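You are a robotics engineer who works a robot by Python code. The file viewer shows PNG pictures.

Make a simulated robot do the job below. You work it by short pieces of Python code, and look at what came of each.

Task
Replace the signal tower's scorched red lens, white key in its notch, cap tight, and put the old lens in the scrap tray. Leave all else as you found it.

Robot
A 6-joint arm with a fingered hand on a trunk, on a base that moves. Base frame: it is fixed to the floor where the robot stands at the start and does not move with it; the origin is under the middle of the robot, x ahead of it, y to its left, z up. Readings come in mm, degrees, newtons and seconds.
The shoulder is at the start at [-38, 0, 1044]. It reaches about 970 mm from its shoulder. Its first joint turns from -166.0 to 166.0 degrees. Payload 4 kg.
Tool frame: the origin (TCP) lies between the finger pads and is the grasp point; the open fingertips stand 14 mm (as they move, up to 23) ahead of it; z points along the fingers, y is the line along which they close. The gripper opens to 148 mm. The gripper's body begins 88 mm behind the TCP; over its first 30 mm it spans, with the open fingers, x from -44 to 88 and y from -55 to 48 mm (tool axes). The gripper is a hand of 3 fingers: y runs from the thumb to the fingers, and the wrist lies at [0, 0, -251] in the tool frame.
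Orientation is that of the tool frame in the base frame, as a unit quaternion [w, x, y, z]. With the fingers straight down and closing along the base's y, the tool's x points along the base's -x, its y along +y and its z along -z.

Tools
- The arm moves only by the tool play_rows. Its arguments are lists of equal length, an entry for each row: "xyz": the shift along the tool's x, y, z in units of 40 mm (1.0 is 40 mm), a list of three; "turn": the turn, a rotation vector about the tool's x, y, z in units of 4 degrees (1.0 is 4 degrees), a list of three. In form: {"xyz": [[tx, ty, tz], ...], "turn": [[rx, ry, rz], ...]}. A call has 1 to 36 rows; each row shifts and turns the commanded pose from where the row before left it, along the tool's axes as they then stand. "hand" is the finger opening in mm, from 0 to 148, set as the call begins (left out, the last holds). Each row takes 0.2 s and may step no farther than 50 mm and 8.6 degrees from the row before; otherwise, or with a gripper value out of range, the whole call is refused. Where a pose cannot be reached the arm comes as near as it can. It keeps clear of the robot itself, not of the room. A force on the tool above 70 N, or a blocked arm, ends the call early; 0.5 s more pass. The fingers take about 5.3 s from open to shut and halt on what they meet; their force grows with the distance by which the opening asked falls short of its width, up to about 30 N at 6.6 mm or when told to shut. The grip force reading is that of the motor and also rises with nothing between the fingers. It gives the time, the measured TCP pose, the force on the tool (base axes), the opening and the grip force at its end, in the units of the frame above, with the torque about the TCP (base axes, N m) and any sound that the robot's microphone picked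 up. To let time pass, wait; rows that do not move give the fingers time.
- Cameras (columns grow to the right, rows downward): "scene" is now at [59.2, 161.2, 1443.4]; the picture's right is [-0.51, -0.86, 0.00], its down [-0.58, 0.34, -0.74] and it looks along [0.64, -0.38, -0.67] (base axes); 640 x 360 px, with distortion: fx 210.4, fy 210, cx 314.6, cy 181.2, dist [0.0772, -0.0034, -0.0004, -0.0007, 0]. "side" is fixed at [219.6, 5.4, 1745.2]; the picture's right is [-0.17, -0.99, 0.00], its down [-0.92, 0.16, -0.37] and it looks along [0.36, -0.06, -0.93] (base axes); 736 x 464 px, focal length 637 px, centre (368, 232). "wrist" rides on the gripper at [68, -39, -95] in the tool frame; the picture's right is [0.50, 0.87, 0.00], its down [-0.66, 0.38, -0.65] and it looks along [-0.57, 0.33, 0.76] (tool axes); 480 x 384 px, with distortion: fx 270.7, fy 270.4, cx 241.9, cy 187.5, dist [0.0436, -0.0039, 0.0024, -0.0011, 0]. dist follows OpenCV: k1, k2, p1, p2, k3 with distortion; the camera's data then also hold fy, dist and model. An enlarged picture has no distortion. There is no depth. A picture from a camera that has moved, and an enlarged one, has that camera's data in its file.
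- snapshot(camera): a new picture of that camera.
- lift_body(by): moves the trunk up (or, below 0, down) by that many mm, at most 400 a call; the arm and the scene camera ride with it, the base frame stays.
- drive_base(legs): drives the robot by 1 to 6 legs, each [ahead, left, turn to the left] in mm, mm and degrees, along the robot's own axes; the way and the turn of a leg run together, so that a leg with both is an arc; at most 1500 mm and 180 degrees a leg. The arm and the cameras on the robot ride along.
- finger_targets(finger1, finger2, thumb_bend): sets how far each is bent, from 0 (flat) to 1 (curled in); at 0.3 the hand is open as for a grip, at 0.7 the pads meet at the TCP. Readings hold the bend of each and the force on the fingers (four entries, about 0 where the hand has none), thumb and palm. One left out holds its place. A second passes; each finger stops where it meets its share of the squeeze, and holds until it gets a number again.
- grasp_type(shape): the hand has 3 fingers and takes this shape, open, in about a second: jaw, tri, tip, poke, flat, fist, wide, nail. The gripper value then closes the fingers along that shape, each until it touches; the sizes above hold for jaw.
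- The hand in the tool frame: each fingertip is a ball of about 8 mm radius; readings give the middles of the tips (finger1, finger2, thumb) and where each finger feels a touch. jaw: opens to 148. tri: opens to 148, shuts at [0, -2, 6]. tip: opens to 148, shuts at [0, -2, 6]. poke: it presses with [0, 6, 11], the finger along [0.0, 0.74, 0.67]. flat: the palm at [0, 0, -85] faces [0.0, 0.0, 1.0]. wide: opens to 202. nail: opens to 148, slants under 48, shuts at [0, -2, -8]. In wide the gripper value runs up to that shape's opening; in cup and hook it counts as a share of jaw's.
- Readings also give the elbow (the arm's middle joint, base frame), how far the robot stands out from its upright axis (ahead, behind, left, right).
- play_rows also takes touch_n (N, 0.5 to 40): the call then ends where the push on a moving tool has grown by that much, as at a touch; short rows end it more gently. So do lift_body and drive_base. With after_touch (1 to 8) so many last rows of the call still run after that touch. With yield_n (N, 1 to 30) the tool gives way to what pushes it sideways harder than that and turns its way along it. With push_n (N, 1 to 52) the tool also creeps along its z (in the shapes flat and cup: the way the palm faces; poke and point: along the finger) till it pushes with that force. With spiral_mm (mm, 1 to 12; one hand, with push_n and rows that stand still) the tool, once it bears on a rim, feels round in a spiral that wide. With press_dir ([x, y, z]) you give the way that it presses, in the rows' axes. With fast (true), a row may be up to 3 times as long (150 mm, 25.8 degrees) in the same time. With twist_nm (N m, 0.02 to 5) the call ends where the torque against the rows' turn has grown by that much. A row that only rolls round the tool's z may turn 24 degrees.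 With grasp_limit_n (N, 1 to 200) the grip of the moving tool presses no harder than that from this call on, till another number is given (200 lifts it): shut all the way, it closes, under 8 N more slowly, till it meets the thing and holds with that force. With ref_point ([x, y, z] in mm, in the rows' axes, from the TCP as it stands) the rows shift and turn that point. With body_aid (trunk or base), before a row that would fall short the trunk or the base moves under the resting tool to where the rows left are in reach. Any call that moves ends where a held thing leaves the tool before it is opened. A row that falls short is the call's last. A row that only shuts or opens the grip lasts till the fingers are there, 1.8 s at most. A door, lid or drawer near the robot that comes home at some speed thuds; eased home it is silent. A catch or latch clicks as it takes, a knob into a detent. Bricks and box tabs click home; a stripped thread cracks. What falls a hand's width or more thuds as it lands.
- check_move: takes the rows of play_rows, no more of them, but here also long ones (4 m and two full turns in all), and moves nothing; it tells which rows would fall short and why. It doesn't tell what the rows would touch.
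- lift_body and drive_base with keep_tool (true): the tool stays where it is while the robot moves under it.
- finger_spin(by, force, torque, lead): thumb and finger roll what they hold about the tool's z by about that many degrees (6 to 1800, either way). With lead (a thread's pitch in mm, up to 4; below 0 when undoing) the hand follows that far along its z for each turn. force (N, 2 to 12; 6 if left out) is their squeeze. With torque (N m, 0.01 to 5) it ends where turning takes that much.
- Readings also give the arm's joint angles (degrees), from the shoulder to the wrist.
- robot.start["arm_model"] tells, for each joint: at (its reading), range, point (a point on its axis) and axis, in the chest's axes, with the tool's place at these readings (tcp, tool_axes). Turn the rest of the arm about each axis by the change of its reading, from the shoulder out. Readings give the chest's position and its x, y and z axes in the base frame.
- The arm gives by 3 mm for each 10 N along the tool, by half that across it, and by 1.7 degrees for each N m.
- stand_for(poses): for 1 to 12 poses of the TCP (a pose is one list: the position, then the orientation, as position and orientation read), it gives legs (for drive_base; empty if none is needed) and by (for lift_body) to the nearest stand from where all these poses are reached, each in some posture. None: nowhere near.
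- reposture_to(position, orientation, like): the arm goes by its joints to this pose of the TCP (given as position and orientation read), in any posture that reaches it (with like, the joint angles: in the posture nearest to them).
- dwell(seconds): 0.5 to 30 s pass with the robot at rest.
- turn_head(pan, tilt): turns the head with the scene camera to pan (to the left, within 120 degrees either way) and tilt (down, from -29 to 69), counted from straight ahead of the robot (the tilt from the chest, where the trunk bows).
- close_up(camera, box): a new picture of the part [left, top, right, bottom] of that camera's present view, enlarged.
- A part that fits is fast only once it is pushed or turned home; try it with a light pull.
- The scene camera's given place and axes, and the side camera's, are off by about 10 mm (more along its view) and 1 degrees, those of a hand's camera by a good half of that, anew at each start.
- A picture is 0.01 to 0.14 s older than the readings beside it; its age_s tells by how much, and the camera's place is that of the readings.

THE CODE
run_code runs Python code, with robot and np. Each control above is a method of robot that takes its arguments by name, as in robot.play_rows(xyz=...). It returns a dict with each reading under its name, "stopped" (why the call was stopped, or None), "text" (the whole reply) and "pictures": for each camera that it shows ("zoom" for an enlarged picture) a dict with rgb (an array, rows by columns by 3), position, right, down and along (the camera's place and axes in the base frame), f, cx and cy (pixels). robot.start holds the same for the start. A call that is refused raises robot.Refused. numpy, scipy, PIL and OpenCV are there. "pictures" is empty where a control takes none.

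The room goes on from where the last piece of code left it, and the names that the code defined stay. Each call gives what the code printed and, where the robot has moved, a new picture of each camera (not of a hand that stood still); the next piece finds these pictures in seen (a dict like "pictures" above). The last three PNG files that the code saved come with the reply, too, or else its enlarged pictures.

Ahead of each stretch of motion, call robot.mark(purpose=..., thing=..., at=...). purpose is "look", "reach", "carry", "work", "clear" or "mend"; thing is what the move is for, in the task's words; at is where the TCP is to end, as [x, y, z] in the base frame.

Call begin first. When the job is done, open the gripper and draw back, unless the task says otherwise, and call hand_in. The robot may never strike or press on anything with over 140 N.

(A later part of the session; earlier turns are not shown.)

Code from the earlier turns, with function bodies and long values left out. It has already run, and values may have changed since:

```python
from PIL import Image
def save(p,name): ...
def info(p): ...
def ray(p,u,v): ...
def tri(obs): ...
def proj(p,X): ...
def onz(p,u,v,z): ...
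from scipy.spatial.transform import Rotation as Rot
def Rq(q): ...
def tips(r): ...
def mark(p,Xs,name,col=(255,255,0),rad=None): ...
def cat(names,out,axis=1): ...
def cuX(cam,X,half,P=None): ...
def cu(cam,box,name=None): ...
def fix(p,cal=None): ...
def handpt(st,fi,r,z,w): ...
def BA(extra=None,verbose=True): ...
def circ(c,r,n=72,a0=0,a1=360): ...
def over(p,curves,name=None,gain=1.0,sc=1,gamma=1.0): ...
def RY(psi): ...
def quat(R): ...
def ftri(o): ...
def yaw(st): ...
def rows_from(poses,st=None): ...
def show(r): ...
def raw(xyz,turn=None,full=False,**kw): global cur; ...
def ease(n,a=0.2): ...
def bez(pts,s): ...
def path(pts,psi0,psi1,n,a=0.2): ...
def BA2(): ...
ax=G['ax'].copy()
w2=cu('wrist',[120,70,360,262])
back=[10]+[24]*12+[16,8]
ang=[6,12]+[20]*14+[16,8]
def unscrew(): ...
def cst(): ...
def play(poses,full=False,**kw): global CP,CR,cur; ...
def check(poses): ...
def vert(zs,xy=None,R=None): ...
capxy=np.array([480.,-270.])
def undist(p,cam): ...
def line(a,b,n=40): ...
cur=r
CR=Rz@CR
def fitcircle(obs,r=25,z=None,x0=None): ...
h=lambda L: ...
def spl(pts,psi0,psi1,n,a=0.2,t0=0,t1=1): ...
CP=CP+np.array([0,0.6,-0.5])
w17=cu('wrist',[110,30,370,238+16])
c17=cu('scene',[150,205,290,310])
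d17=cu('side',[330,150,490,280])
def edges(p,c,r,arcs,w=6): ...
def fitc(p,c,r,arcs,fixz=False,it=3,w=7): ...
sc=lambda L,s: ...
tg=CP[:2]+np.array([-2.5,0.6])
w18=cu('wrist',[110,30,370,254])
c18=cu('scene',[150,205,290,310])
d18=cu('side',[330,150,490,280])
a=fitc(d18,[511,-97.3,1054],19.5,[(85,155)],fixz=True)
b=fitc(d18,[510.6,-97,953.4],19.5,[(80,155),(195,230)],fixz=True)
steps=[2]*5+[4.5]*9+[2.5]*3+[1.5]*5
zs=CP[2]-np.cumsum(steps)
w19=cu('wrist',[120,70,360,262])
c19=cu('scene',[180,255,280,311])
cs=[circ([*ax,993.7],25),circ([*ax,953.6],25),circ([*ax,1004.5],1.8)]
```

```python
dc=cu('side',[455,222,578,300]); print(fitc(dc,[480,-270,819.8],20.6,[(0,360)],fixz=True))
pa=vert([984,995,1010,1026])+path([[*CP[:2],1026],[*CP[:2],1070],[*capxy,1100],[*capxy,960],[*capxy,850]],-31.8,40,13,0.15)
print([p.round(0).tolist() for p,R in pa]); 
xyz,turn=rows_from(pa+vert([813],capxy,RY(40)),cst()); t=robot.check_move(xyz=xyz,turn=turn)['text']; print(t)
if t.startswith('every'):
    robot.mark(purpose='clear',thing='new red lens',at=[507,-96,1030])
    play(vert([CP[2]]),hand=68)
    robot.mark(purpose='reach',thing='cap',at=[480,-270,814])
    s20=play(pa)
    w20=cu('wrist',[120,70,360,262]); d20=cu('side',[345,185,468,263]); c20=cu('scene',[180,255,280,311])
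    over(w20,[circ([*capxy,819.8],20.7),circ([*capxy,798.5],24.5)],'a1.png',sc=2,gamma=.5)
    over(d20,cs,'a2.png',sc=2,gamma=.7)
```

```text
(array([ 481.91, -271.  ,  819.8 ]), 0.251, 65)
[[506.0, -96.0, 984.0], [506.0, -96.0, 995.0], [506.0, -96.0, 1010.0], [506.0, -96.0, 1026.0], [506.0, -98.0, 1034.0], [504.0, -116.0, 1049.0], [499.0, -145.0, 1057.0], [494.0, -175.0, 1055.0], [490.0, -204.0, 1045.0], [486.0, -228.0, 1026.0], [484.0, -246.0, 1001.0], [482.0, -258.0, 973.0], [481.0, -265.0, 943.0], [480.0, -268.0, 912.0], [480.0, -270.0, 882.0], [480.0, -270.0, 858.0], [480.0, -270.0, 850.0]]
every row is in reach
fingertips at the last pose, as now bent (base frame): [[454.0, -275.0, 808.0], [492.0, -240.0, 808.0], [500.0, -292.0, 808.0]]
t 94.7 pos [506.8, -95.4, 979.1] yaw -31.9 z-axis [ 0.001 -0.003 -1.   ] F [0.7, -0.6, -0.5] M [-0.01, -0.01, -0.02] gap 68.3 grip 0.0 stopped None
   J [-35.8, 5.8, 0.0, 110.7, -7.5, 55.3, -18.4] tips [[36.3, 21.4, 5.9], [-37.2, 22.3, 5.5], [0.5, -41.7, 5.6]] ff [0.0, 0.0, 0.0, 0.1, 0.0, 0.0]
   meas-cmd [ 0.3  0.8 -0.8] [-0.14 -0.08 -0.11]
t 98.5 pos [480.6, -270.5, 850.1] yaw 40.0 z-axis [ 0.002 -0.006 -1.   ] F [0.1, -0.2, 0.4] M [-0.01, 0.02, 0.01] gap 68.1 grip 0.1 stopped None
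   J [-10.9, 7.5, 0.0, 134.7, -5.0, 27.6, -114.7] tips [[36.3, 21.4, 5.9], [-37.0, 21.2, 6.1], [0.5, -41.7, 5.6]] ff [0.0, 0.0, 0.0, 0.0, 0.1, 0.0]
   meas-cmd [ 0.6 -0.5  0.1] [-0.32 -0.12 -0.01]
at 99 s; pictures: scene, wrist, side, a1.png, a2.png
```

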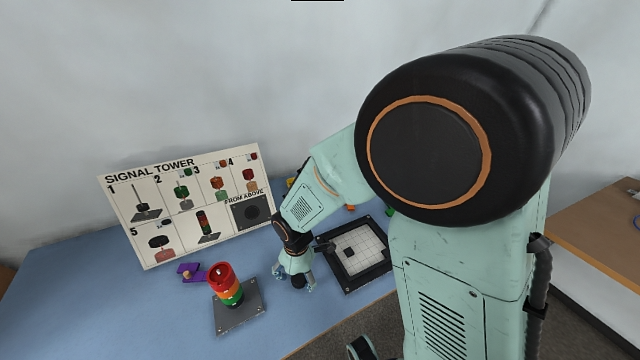

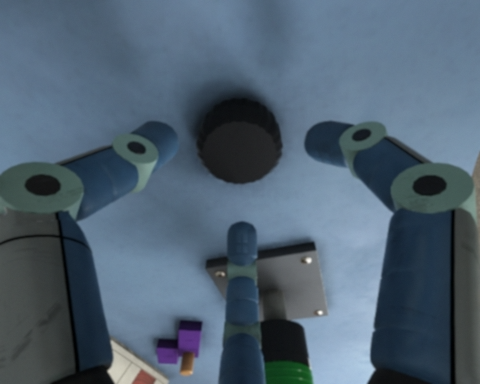

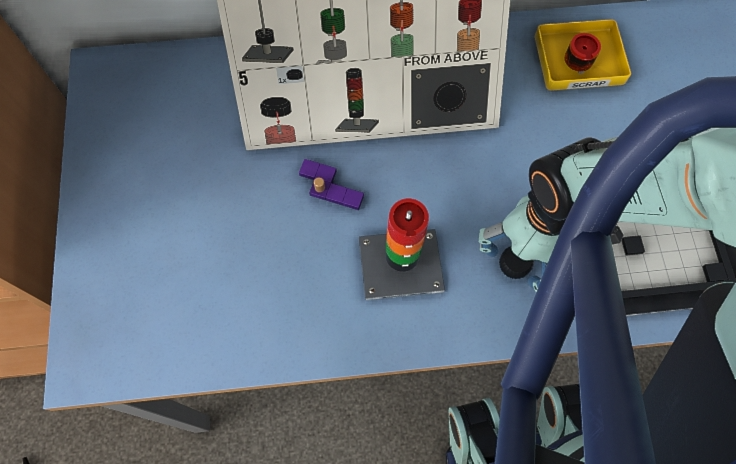

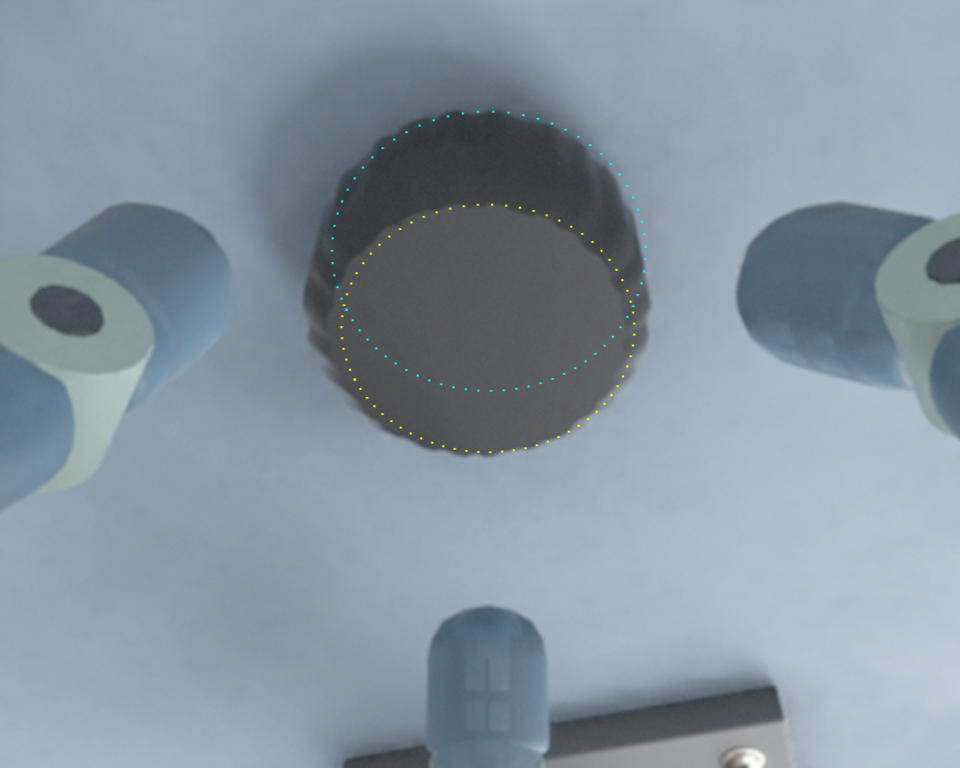

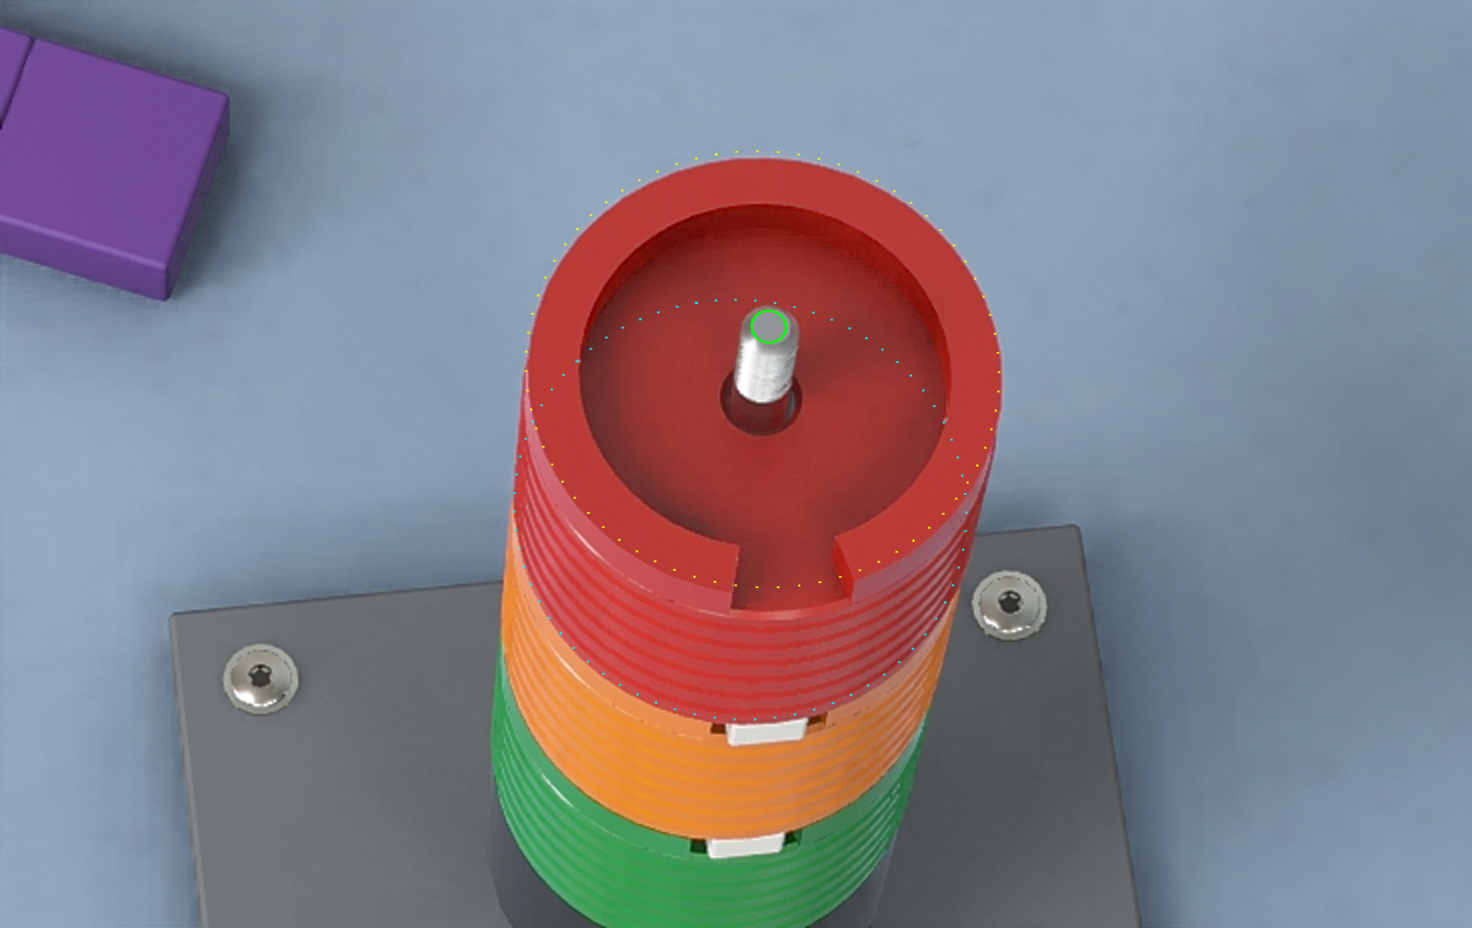

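```python
cg=np.array([481.0,-270.2])
robot.mark(purpose='reach',thing='cap',at=[*cg,815])
play(path([CP,[*cg,838],[*cg,815.2]],40,40,6,0.4),hand=60)
s21=play(vert([CP[2]]),hand=0,grasp_limit_n=200)
w21=cu('wrist',[120,70,360,262]); over(w21,[circ([481.5,-270.5,819.8],20.7)],'a1.png',sc=2,gamma=.5)
assert 41<cur['finger_gap']<50 and min(np.array(cur['finger forces'])[[0,1,4]])>10
tg=np.array([509.8,-97.1])
pa=path([CP,[*cg,980],[*cg,1100],[*tg,1100],[*tg,1036]],40,112,15,0.2)
print([p.round(0).tolist() for p,R in pa]); check(pa)
robot.mark(purpose='carry',thing='cap',at=[*tg,1014])
s22=play(pa)
w22=cu('wrist',[110,30,370,254]); c22=cu('scene',[150,215,270,295]); d22=cu('side',[330,150,490,280])
over(w22,cs,'a2.png',sc=2.5,gamma=.55);
Image.fromarray(np.concatenate([over(c22,[],sc=2,gamma=.55),over(d22,[],sc=2,gamma=.55)[:,:1280]],0)).save('a3.png')
```

```text
t 100.0 pos [482.3, -270.0, 815.4] yaw 39.9 z-axis [ 0.003 -0.007 -1.   ] F [-0.4, 0.3, 0.8] M [-0.02, -0.04, -0.05] gap 59.5 grip 0.0 stopped None
   J [-10.6, 13.0, 0.0, 135.1, -6.1, 21.8, -113.7] tips [[33.3, 18.9, 6.3], [-32.9, 19.3, 5.4], [0.3, -37.7, 6.2]] ff [0.0, 0.1, 0.1, 0.0, 0.0, 0.0]
   meas-cmd [1.3 0.2 0.2] [-0.43 -0.16 -0.12]
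t 101.4 pos [482.2, -270.0, 815.3] yaw 39.9 z-axis [ 0.003 -0.007 -1.   ] F [-0.3, 0.0, 0.1] M [0.0, -0.02, 0.02] gap 45.0 grip 29.7 stopped None
   J [-10.6, 13.0, 0.0, 135.1, -6.1, 21.7, -113.6] tips [[24.0, 15.2, 5.2], [-26.2, 14.9, 5.2], [-0.4, -28.2, 4.9]] ff [26.4, 27.1, 0.0, 0.1, 27.3, 0.0]
   meas-cmd [1.2 0.2 0.1] [-0.43 -0.16 -0.12]
[[481.0, -270.0, 821.0], [481.0, -270.0, 837.0], [481.0, -270.0, 864.0], [481.0, -269.0, 897.0], [482.0, -266.0, 929.0], [483.0, -261.0, 962.0], [484.0, -252.0, 993.0], [486.0, -238.0, 1022.0], [490.0, -217.0, 1047.0], [494.0, -190.0, 1065.0], [499.0, -159.0, 1073.0], [505.0, -127.0, 1070.0], [509.0, -105.0, 1056.0], [510.0, -98.0, 1041.0], [510.0, -97.0, 1036.0]]
every row is in reach
fingertips at the last pose, as now bent (base frame): [[505.0, -125.0, 1031.0], [487.0, -78.0, 1031.0], [536.0, -86.0, 1031.0]]
t 104.7 pos [510.8, -95.7, 1035.0] yaw 112.3 z-axis [ 0.005 -0.003 -1.   ] F [-0.5, 0.9, 0.0] M [-0.01, -0.01, -0.02] gap 45.0 grip 30.2 stopped None
   J [-36.3, 2.8, 0.0, 104.7, -7.1, 64.3, -163.2] tips [[24.4, 15.1, 5.0], [-24.3, 15.8, 5.2], [-0.4, -28.2, 4.9]] ff [27.6, 26.0, 0.1, 0.0, 27.5, 0.0]
   meas-cmd [ 1.   1.4 -1. ] [-0.19 -0.28  0.33]
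at 105 s; pictures: scene, wrist, side, a1.png, a2.png, a3.png
```

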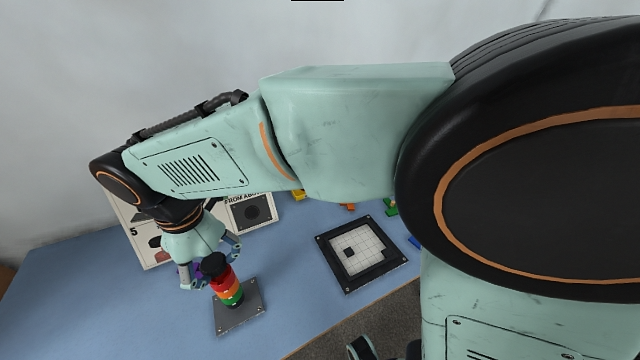

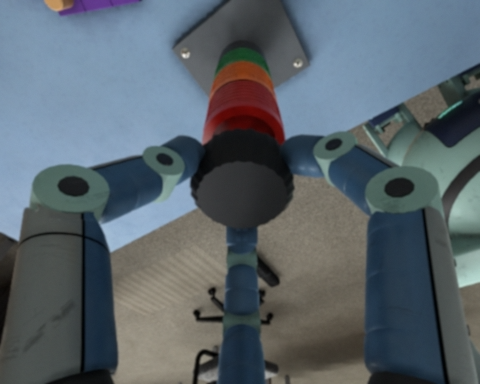

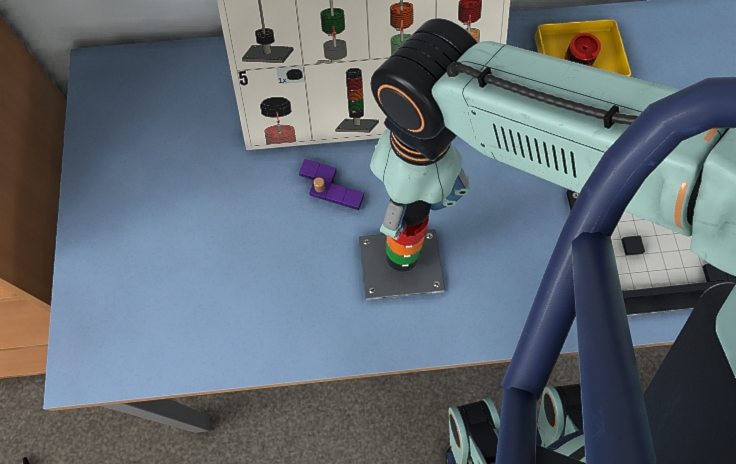

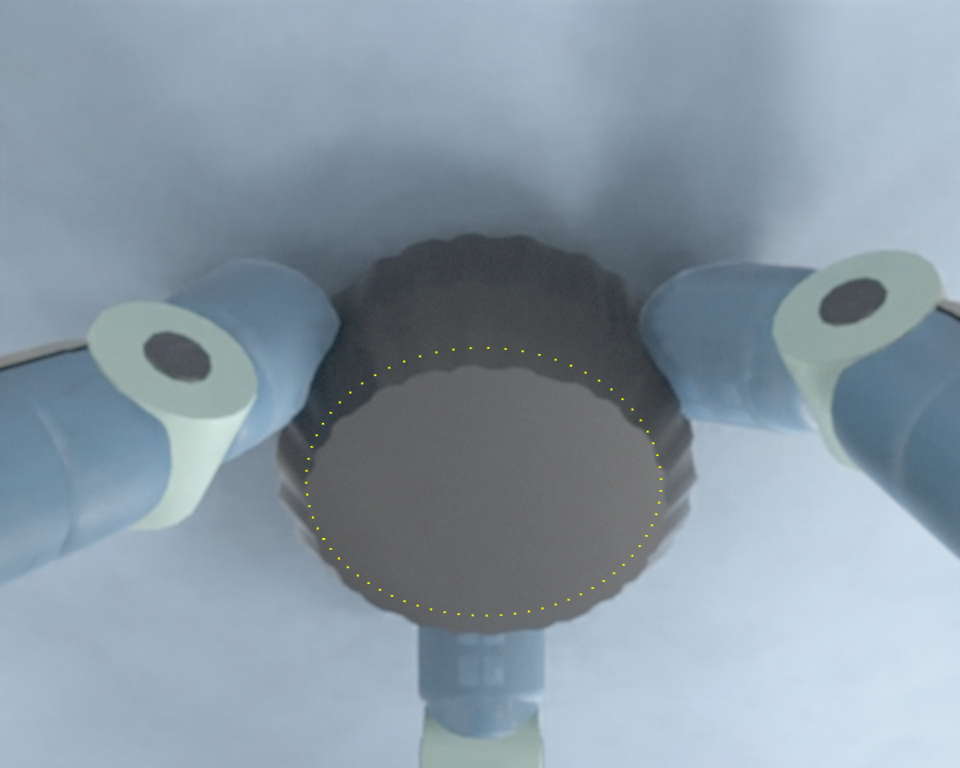

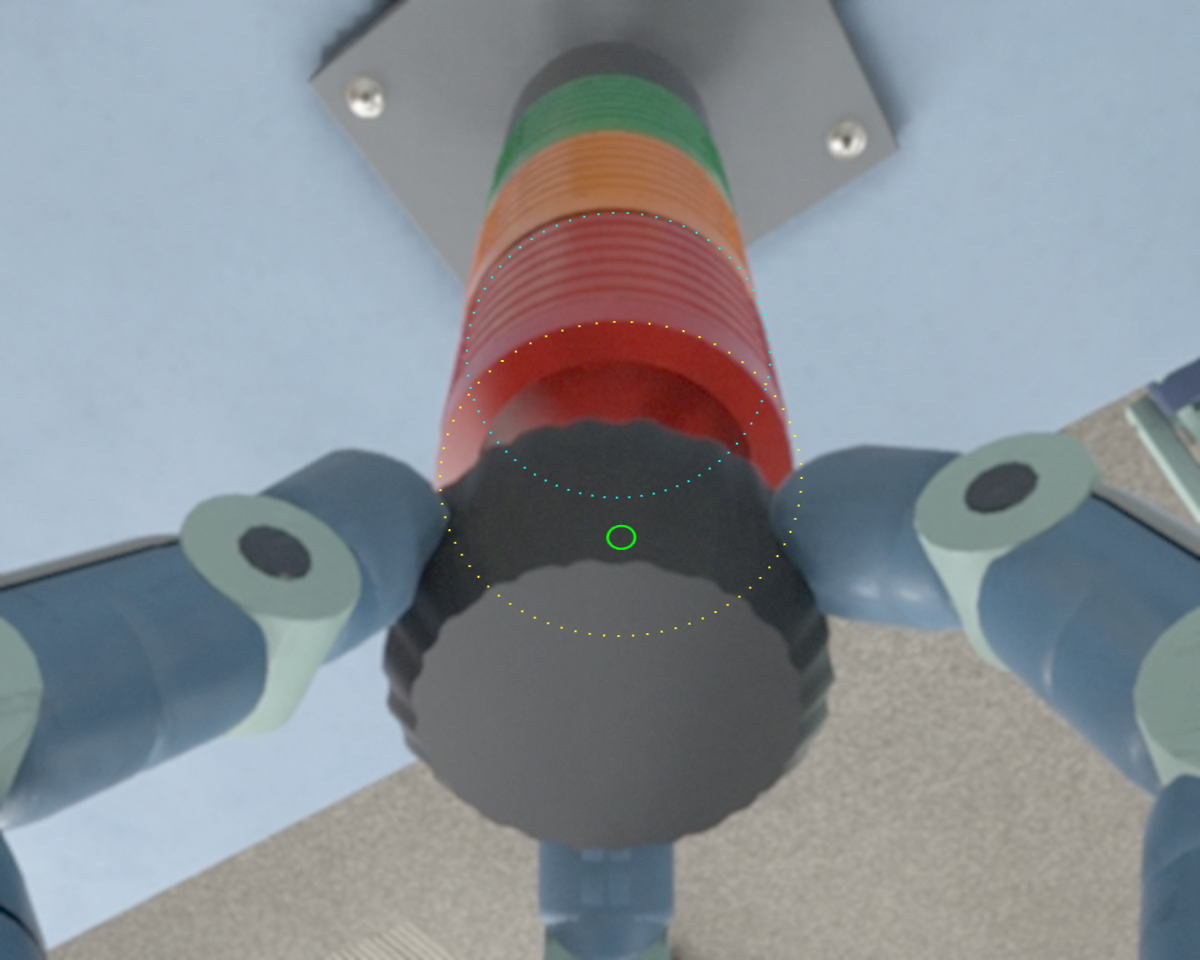

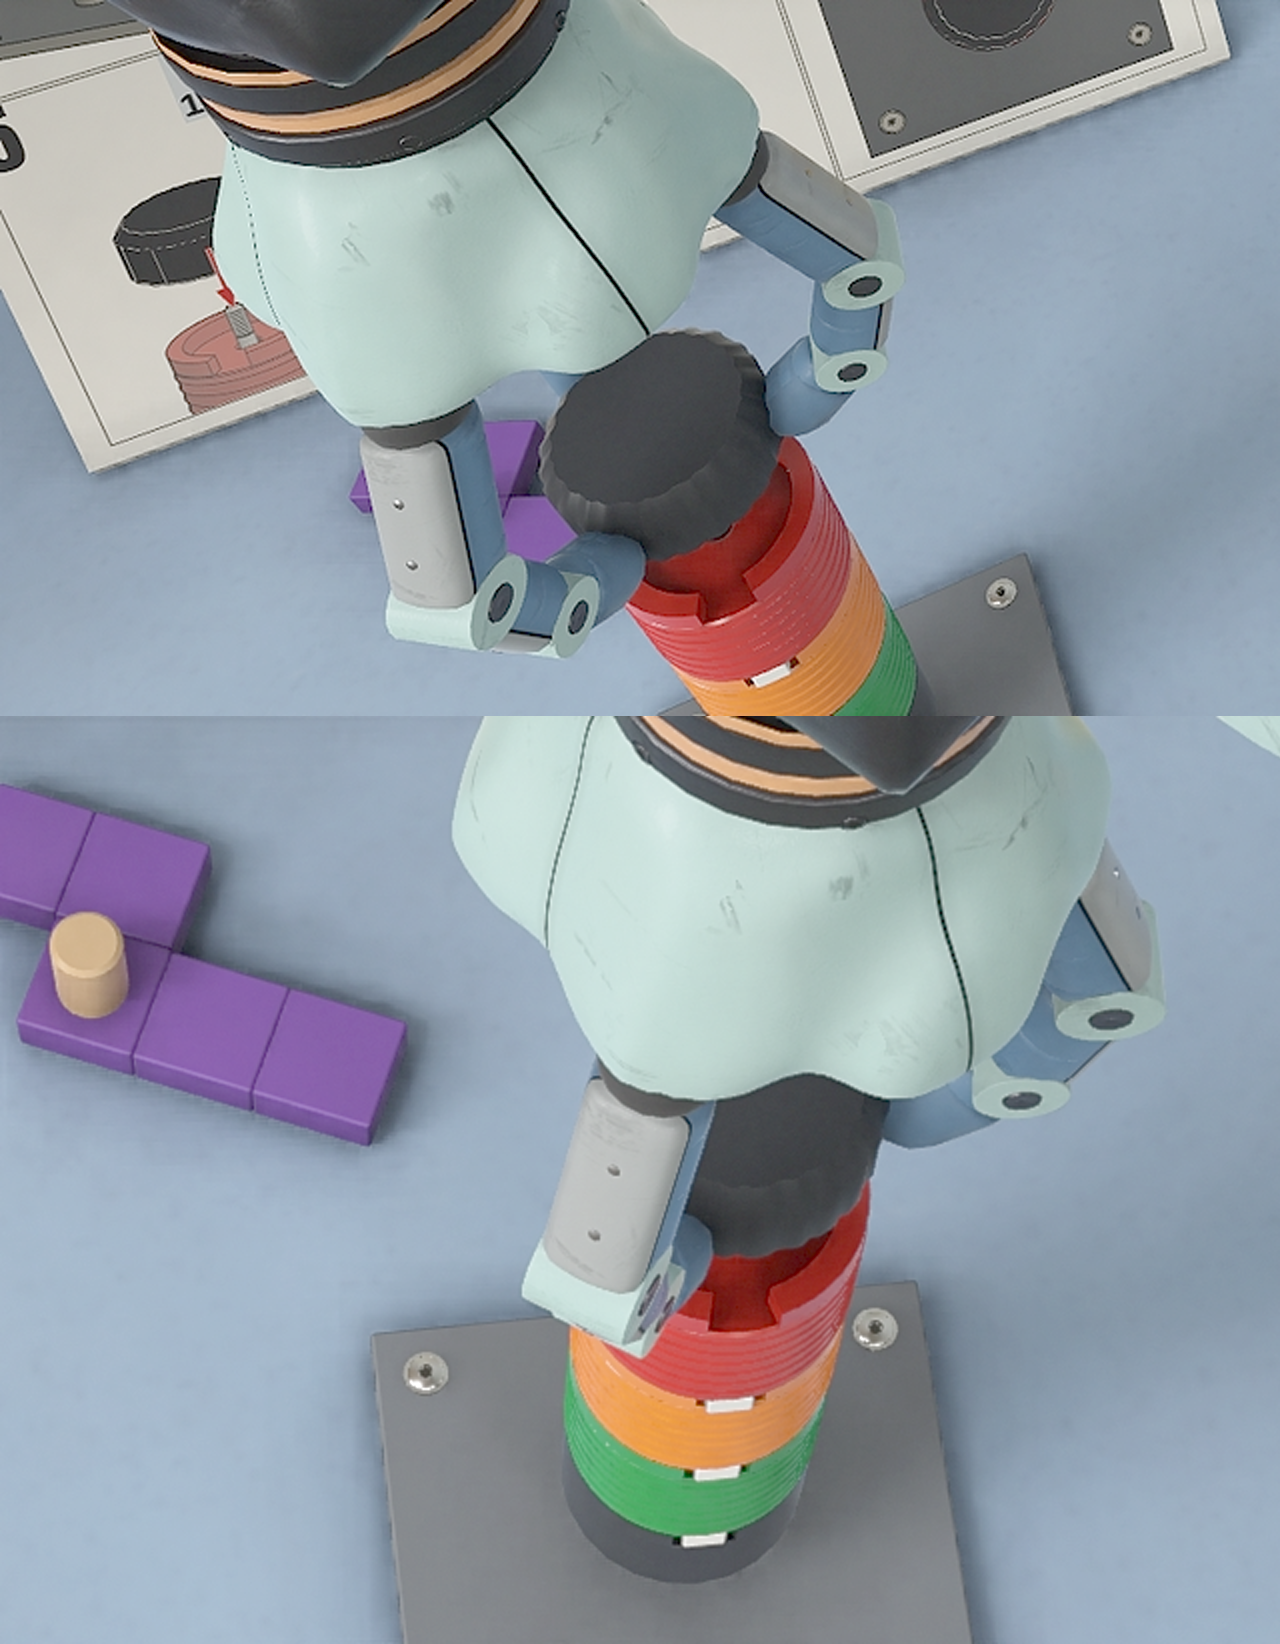

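```python
def capfit(p,L,s,z):
    c,_=fitcircle([(p,sc(L,s))],r=20.7,x0=[510,-97,z]); return fitc(p,c,20.7,[(0,360)],w=3)
a=capfit(w22,[(610,561),(480,595),(412,700),(470,815),(610,847),(740,812),(803,705),(740,597)],2.5,1041); print('wrist cap',a)
b=fitc(w22,[*ax,993.5],25,[(-100,20)],fixz=True); print('wrist lens',b, fitc(w22,[*ax,993.5],19.5,[(-80,0)],fixz=True))
print('wrist orange',fitc(w22,[*ax,953.5],25,[(-90,15)],fixz=True))
# reference: cap on its thread
a2=capfit(w2,[(490,372),(380,400),(308,505),(370,605),(490,634),(610,603),(667,505),(600,400)],2,1015); print('ref cap',a2, fitc(w2,[*ax,993.5],25,[(-100,-10)],fixz=True,w=3),fitc(w2,[*ax,953.5],25,[(-100,-10)],fixz=True,w=3))
for z in [1040,1041,1042]:
    c,_=fitcircle([(c22,sc([(700,345),(738,385),(722,445),(665,492),(610,504),(558,478),(560,420),(600,372)],2))],r=20.7,z=z,x0=[510,-97,z]); print('scene cap',c,_)
print('scene lens',fitc(c22,[509.3,-96.5,993.5],19.5,[(197,265),(130,155)],fixz=True))
```

```text
wrist cap (array([ 512.63,  -96.21, 1041.43]), 0.186, 83)
wrist lens (array([511.31, -96.36, 993.5 ]), 0.077, 29) (array([511.57, -96.55, 993.5 ]), 0.014, 20)
wrist orange (array([512.22, -96.56, 953.5 ]), 0.012, 26)
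ref cap (array([ 511.01,  -97.41, 1016.43]), 0.158, 83) (array([510.54, -96.65, 993.5 ]), 0.017, 22) (array([510.84, -96.7 , 953.5 ]), 0.042, 22)
scene cap [ 509.904  -95.557 1040.   ] 0.42964890097718633
scene cap [ 509.236  -95.725 1041.   ] 0.43853170552494825
scene cap [ 508.568  -95.894 1042.   ] 0.4478221648889891
scene lens (array([508.65, -96.38, 993.5 ]), 0.003, 23)
at 105 s; pictures: none, as the robot has not moved
```

```python
CR=Rot.from_rotvec(np.radians([-0.2,-0.15,0])).as_matrix()@CR
tg=CP[:2]+np.array([-0.4,-0.85])
zs=CP[2]-np.cumsum([3,4,4,3]+[2]*7); print(zs)
robot.mark(purpose='carry',thing='cap',at=[510,-97,1013])
s23=play(vert(zs,tg,RY(112)),touch_n=5,full=True)
w23=cu('wrist',[120,70,360,262]); c23=cu('scene',[170,235,270,291])
over(w23,cs,'a1.png',sc=2,gamma=.55);over(c23,[],'a2.png',sc=2,gamma=.55);
```

```text
[1033. 1029. 1025. 1022. 1020. 1018. 1016. 1014. 1012. 1010. 1008.]
time: 107.5
position: [509.9, -96.7, 1012.8]
orientation: [-0.001, 0.83, -0.558, 0.003]
contact_force: [0.7, 0.7, 1.9]
wrist_torque: [0.01, -0.02, 0.01]
finger_gap: 45.3
grasp_force: 30.0
shape: jaw
bend: [0.59, 0.59, 0.58]
finger forces: [27.7, 26.9, 0.0, 0.1, 28.5, 0.0]
fingertips: [[24.4, 15.1, 5.0], [-24.3, 15.8, 5.2], [-0.4, -28.2, 4.9]]
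touch: [[21.3, 12.9, 5.1], [-22.2, 11.3, 4.6], [0.8, -24.4, 4.9]]
joint angles: [-35.9, 3.9, 0.0, 107.3, -7.2, 60.5, -163.0]
elbow: [258.3, -295.1, 1399.8]
joints allow a turn about the tool's z of: [330.0, -10.0]
trunk travel left (down, up): [-195.0, 121.0]
robot x, y, heading: [177.0, -334.8, 0.2]
stands out: [420.0, 310.0, 362.0, 260.0]
chest position: [112.0, -332.0, 1049.4]
chest axes: [[0.9836, 0.0031, -0.1806], [-0.0032, 1.0, 0.0], [0.1806, 0.0006, 0.9836]]
head pan, tilt: [-30.5, 42.4]
stopped in row 11: the force on the tool changed by as much as was asked; the commanded pose now lies on the row's line, as far along as the tool got
   meas-cmd [0.5 1.2 0. ] [-0.1  -0.35  0.17]
at 108 s; pictures: scene, wrist, side, a1.png, a2.png
```

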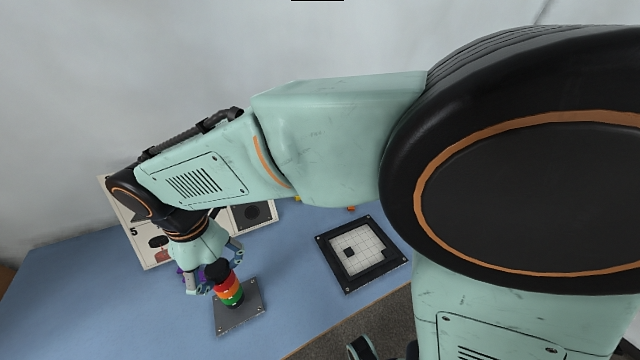

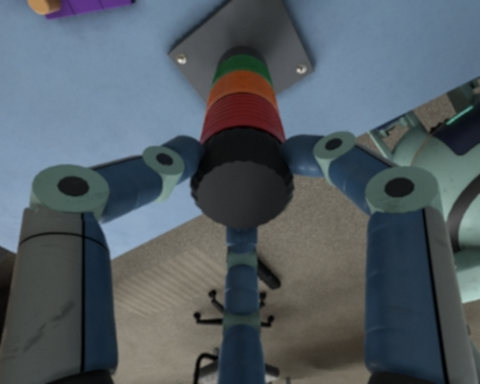

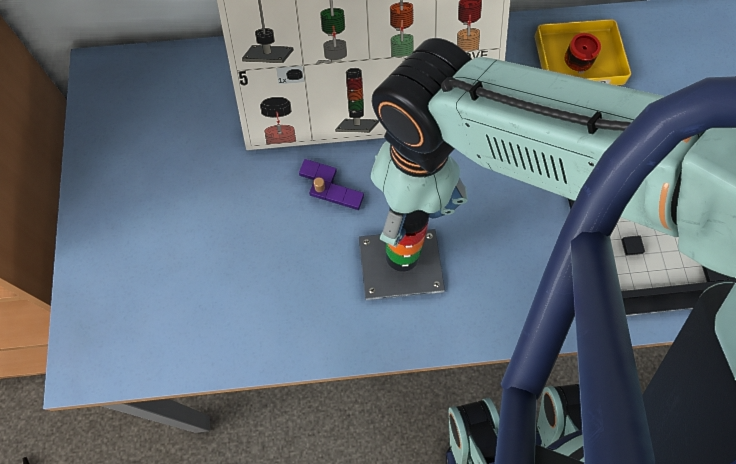

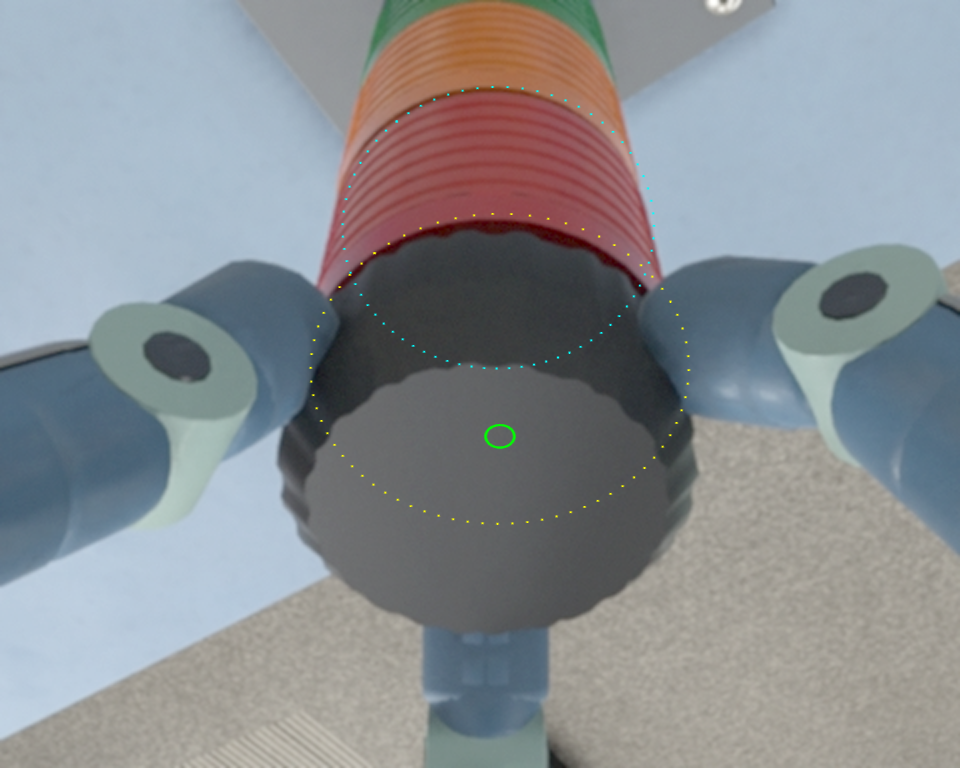

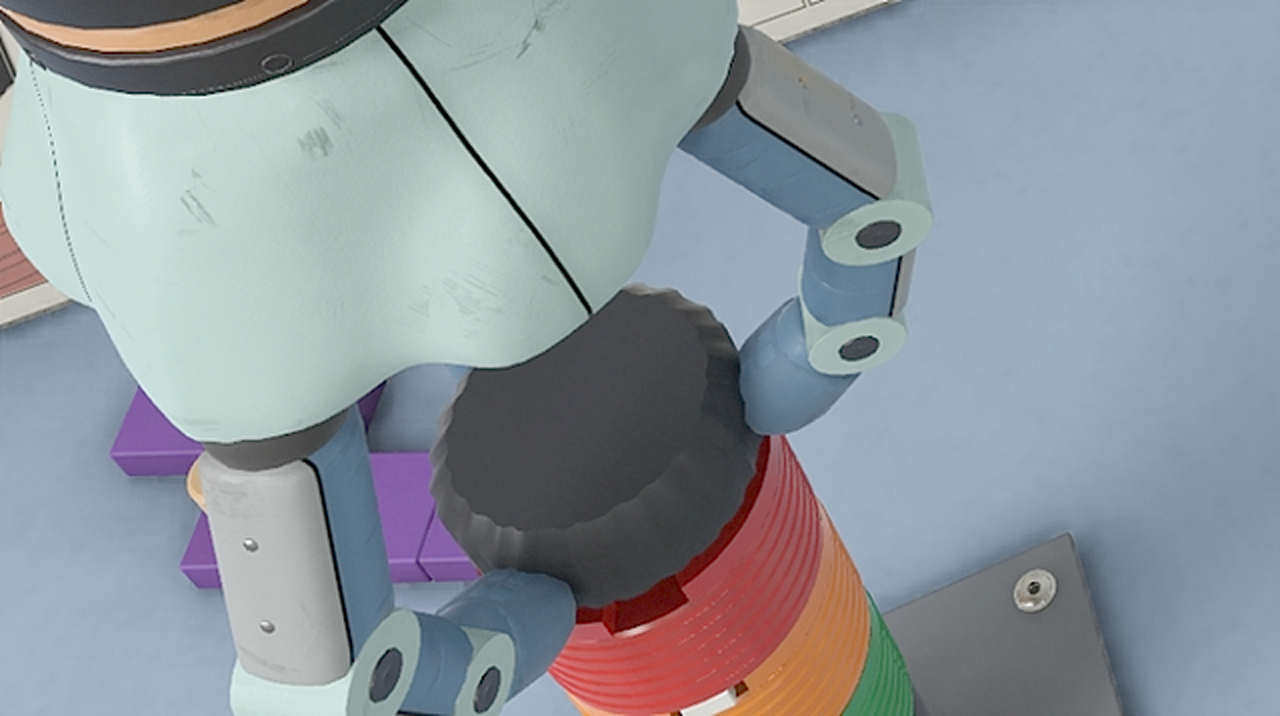

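```python
robot.mark(purpose='work',thing='cap',at=[510,-97,1010])
s24=raw([[0,0,0]]*len(ang),[[0,0,a] for a in ang],push_n=4,twist_nm=0.3,full=True)
w24=cu('wrist',[120,70,360,262]); c24=cu('scene',[170,235,270,291])
over(w24,[],'a1.png',sc=2,gamma=.55);over(c24,[],'a2.png',sc=2,gamma=.55);
```

```text
time: 111.5
position: [509.9, -96.9, 1010.1]
orientation: [-0.002, 0.966, -0.259, -0.001]
contact_force: [2.3, 1.8, 3.3]
wrist_torque: [0.0, -0.05, 0.06]
finger_gap: 45.3
grasp_force: 29.6
shape: jaw
bend: [0.59, 0.59, 0.58]
finger forces: [28.5, 27.0, 0.1, 0.1, 30.5, 0.0]
fingertips: [[24.4, 14.0, 4.8], [-24.3, 15.8, 5.2], [-0.3, -29.1, 5.0]]
touch: [[21.7, 12.9, 5.6], [-21.0, 11.9, 4.5], [1.3, -24.1, 4.8]]
joint angles: [-35.6, 3.8, 0.0, 107.5, -6.7, 60.2, 158.7]
elbow: [258.3, -295.1, 1399.8]
joints allow a turn about the tool's z of: [10.0, -330.0]
trunk travel left (down, up): [-195.0, 121.0]
robot x, y, heading: [177.0, -334.8, 0.2]
stands out: [441.0, 310.0, 362.0, 260.0]
chest position: [112.1, -331.9, 1049.4]
chest axes: [[0.9835, 0.0031, -0.1807], [-0.0032, 1.0, -0.0002], [0.1807, 0.0008, 0.9835]]
head pan, tilt: [-30.5, 42.4]
at 112 s; pictures: scene, wrist, side, a1.png, a2.png
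```

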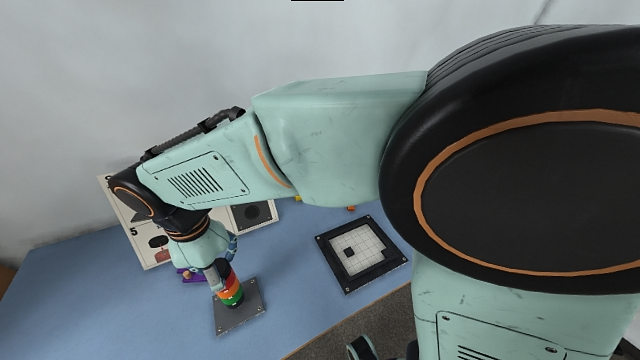

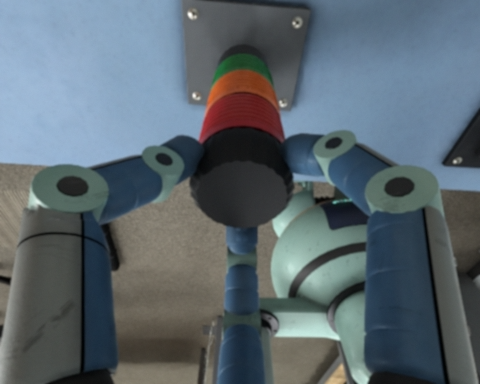

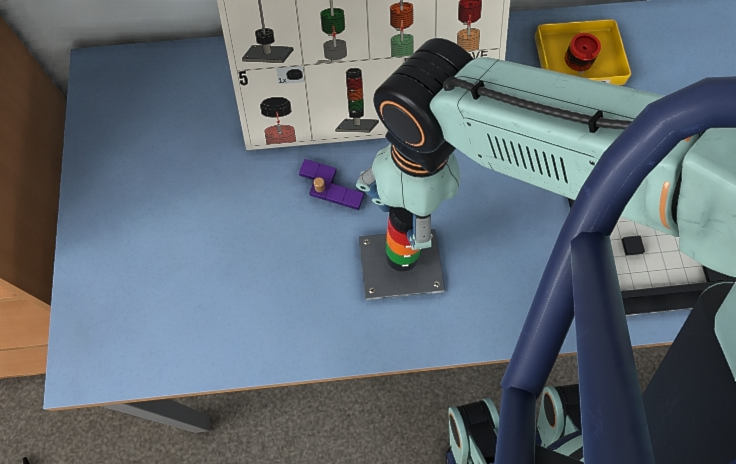

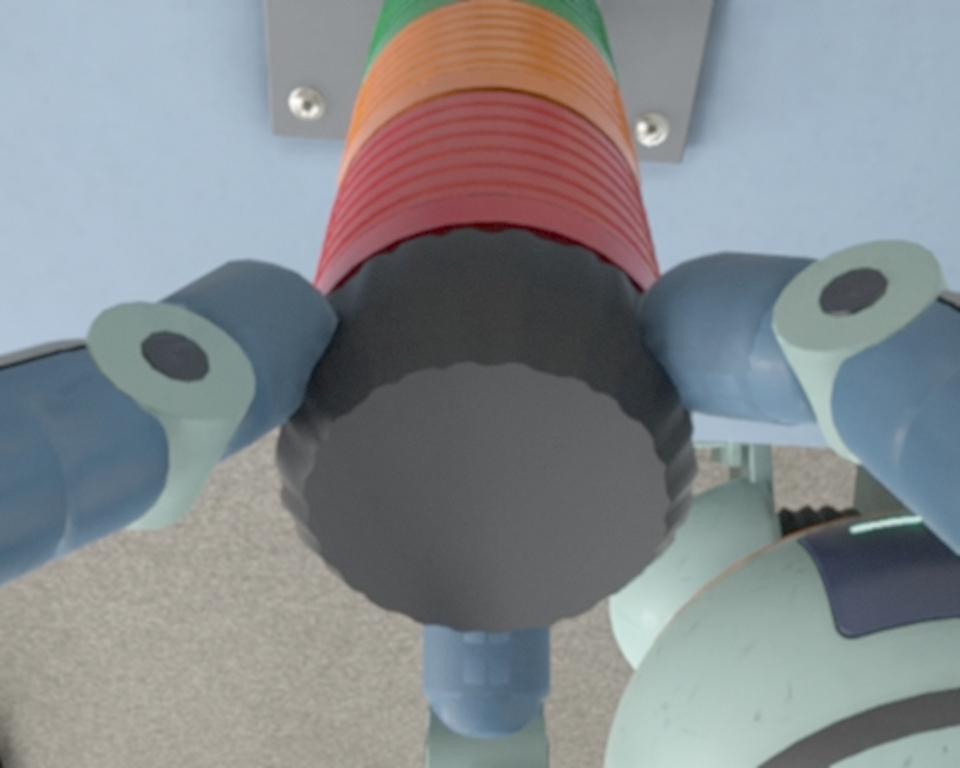

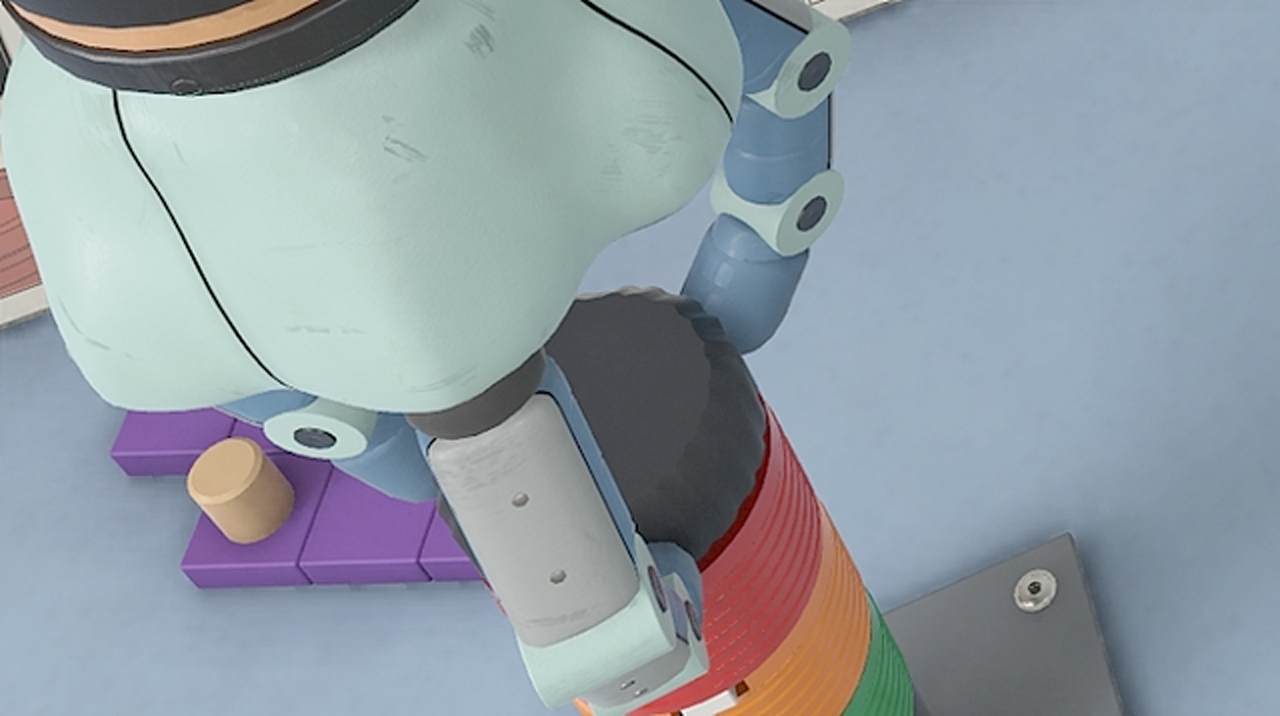

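```python
def regrip():
    raw([[0,0,0]]*(len(back)+1),[[0,0,0]]+[[0,0,-a] for a in back],hand=60)
    raw([[0,0,0]],hand=0)
robot.mark(purpose='work',thing='cap',at=[510,-97,1009])
regrip()
s25=raw([[0,0,0]]*len(ang),[[0,0,a] for a in ang],push_n=2,twist_nm=0.25,full=True)
if not s25['stopped']:
    regrip()
    ang3=[6,12]+[20]*8+[16]*4+[12]*6+[8]; print(sum(ang3))
    s26=raw([[0,0,0]]*len(ang3),[[0,0,a] for a in ang3],push_n=2,twist_nm=0.25,full=True)
w26=cu('wrist',[120,70,360,262]); c26=cu('scene',[170,235,270,291])
over(w26,[],'a1.png',sc=2,gamma=.55);over(c26,[],'a2.png',sc=2,gamma=.55);
```

```text
t 116.3 pos [509.4, -97.5, 1010.1] yaw 112.2 z-axis [-0.003 -0.001 -1.   ] F [0.7, 0.8, -0.5] M [-0.03, 0.0, 0.01] gap 60.9 grip 0.0 stopped None
   J [-35.7, 4.0, 0.0, 107.5, -6.9, 60.3, -163.2] tips [[33.2, 19.0, 6.5], [-32.4, 19.0, 6.5], [-0.2, -36.4, 4.8]] ff [0.0, 0.0, 0.0, 0.0, 0.1, 0.0]
t 117.6 pos [510.4, -98.6, 1008.9] yaw 112.0 z-axis [-0.001 -0.002 -1.   ] F [-0.3, -0.3, 0.2] M [0.07, -0.02, -0.03] gap 47.5 grip 29.6 stopped None
   J [-35.7, 4.0, 0.0, 107.6, -6.9, 60.1, -163.1] tips [[24.3, 12.7, 4.5], [-24.4, 15.6, 5.0], [-0.7, -29.4, 5.1]] ff [24.5, 25.3, 0.0, 0.0, 25.9, 0.0]
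time: 121.7
position: [510.3, -97.6, 1008.1]
orientation: [-0.001, 0.965, -0.261, 0.0]
contact_force: [0.2, -1.4, 2.9]
wrist_torque: [0.02, 0.03, 0.03]
finger_gap: 47.4
grasp_force: 30.5
shape: jaw
bend: [0.59, 0.59, 0.57]
finger forces: [25.6, 26.4, 0.1, 0.0, 28.1, 0.1]
fingertips: [[24.3, 12.7, 4.5], [-25.1, 15.4, 4.9], [-0.7, -29.4, 5.1]]
touch: [[21.7, 11.8, 4.7], [-21.0, 12.9, 5.1], [-0.7, -24.7, 4.3]]
joint angles: [-35.6, 4.0, 0.0, 107.9, -6.8, 59.7, 159.0]
elbow: [260.5, -293.7, 1397.8]
joints allow a turn about the tool's z of: [10.0, -330.0]
trunk travel left (down, up): [-195.0, 122.0]
robot x, y, heading: [177.0, -334.8, 0.2]
stands out: [441.0, 310.0, 362.0, 260.0]
chest position: [111.9, -332.1, 1049.4]
chest axes: [[0.9836, 0.0032, -0.1804], [-0.0032, 1.0, 0.0001], [0.1804, 0.0005, 0.9836]]
head pan, tilt: [-30.5, 42.4]
t 125.9 pos [509.1, -96.2, 1006.9] yaw 112.2 z-axis [-0.001 -0.002 -1.   ] F [0.5, 0.1, -0.1] M [0.0, 0.0, 0.01] gap 60.3 grip 0.0 stopped None
   J [-35.7, 4.2, 0.0, 107.7, -7.1, 59.8, -163.1] tips [[32.3, 18.7, 5.0], [-32.2, 19.1, 6.1], [0.3, -37.6, 5.8]] ff [0.1, 0.0, 0.0, 0.0, 0.0, 0.1]
t 127.3 pos [510.8, -97.3, 1007.2] yaw 111.9 z-axis [ 0.002 -0.001 -1.   ] F [0.1, 0.7, 0.2] M [-0.01, 0.03, -0.02] gap 43.0 grip 30.6 stopped None
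   J [-35.7, 4.2, 0.0, 107.8, -7.1, 59.7, -162.8] tips [[25.5, 13.8, 6.4], [-24.7, 14.5, 6.9], [0.7, -29.1, 5.5]] ff [26.1, 27.7, 0.1, 0.1, 29.0, 0.1]
322
time: 132.0
position: [510.7, -98.1, 1005.1]
orientation: [-0.003, 0.966, -0.258, -0.002]
contact_force: [0.8, -0.4, 0.0]
wrist_torque: [0.0, -0.01, 0.05]
finger_gap: 43.3
grasp_force: 29.6
shape: jaw
bend: [0.59, 0.59, 0.58]
finger forces: [27.7, 29.3, 0.0, 0.0, 31.0, 0.0]
fingertips: [[24.0, 14.3, 5.2], [-24.5, 13.8, 5.6], [0.7, -29.1, 5.5]]
touch: [[20.5, 13.1, 5.0], [-22.0, 12.1, 6.0], [-0.2, -24.2, 5.2]]
joint angles: [-35.4, 4.3, 0.0, 107.9, -6.6, 59.4, 158.5]
elbow: [261.2, -290.1, 1398.4]
joints allow a turn about the tool's z of: [10.0, -330.0]
trunk travel left (down, up): [-195.0, 122.0]
robot x, y, heading: [177.0, -334.8, 0.2]
stands out: [442.0, 310.0, 362.0, 260.0]
chest position: [112.0, -332.1, 1049.4]
chest axes: [[0.9835, 0.0031, -0.1806], [-0.0032, 1.0, 0.0], [0.1806, 0.0006, 0.9836]]
head pan, tilt: [-30.5, 42.4]
at 132 s; pictures: scene, wrist, side, a1.png, a2.png
```

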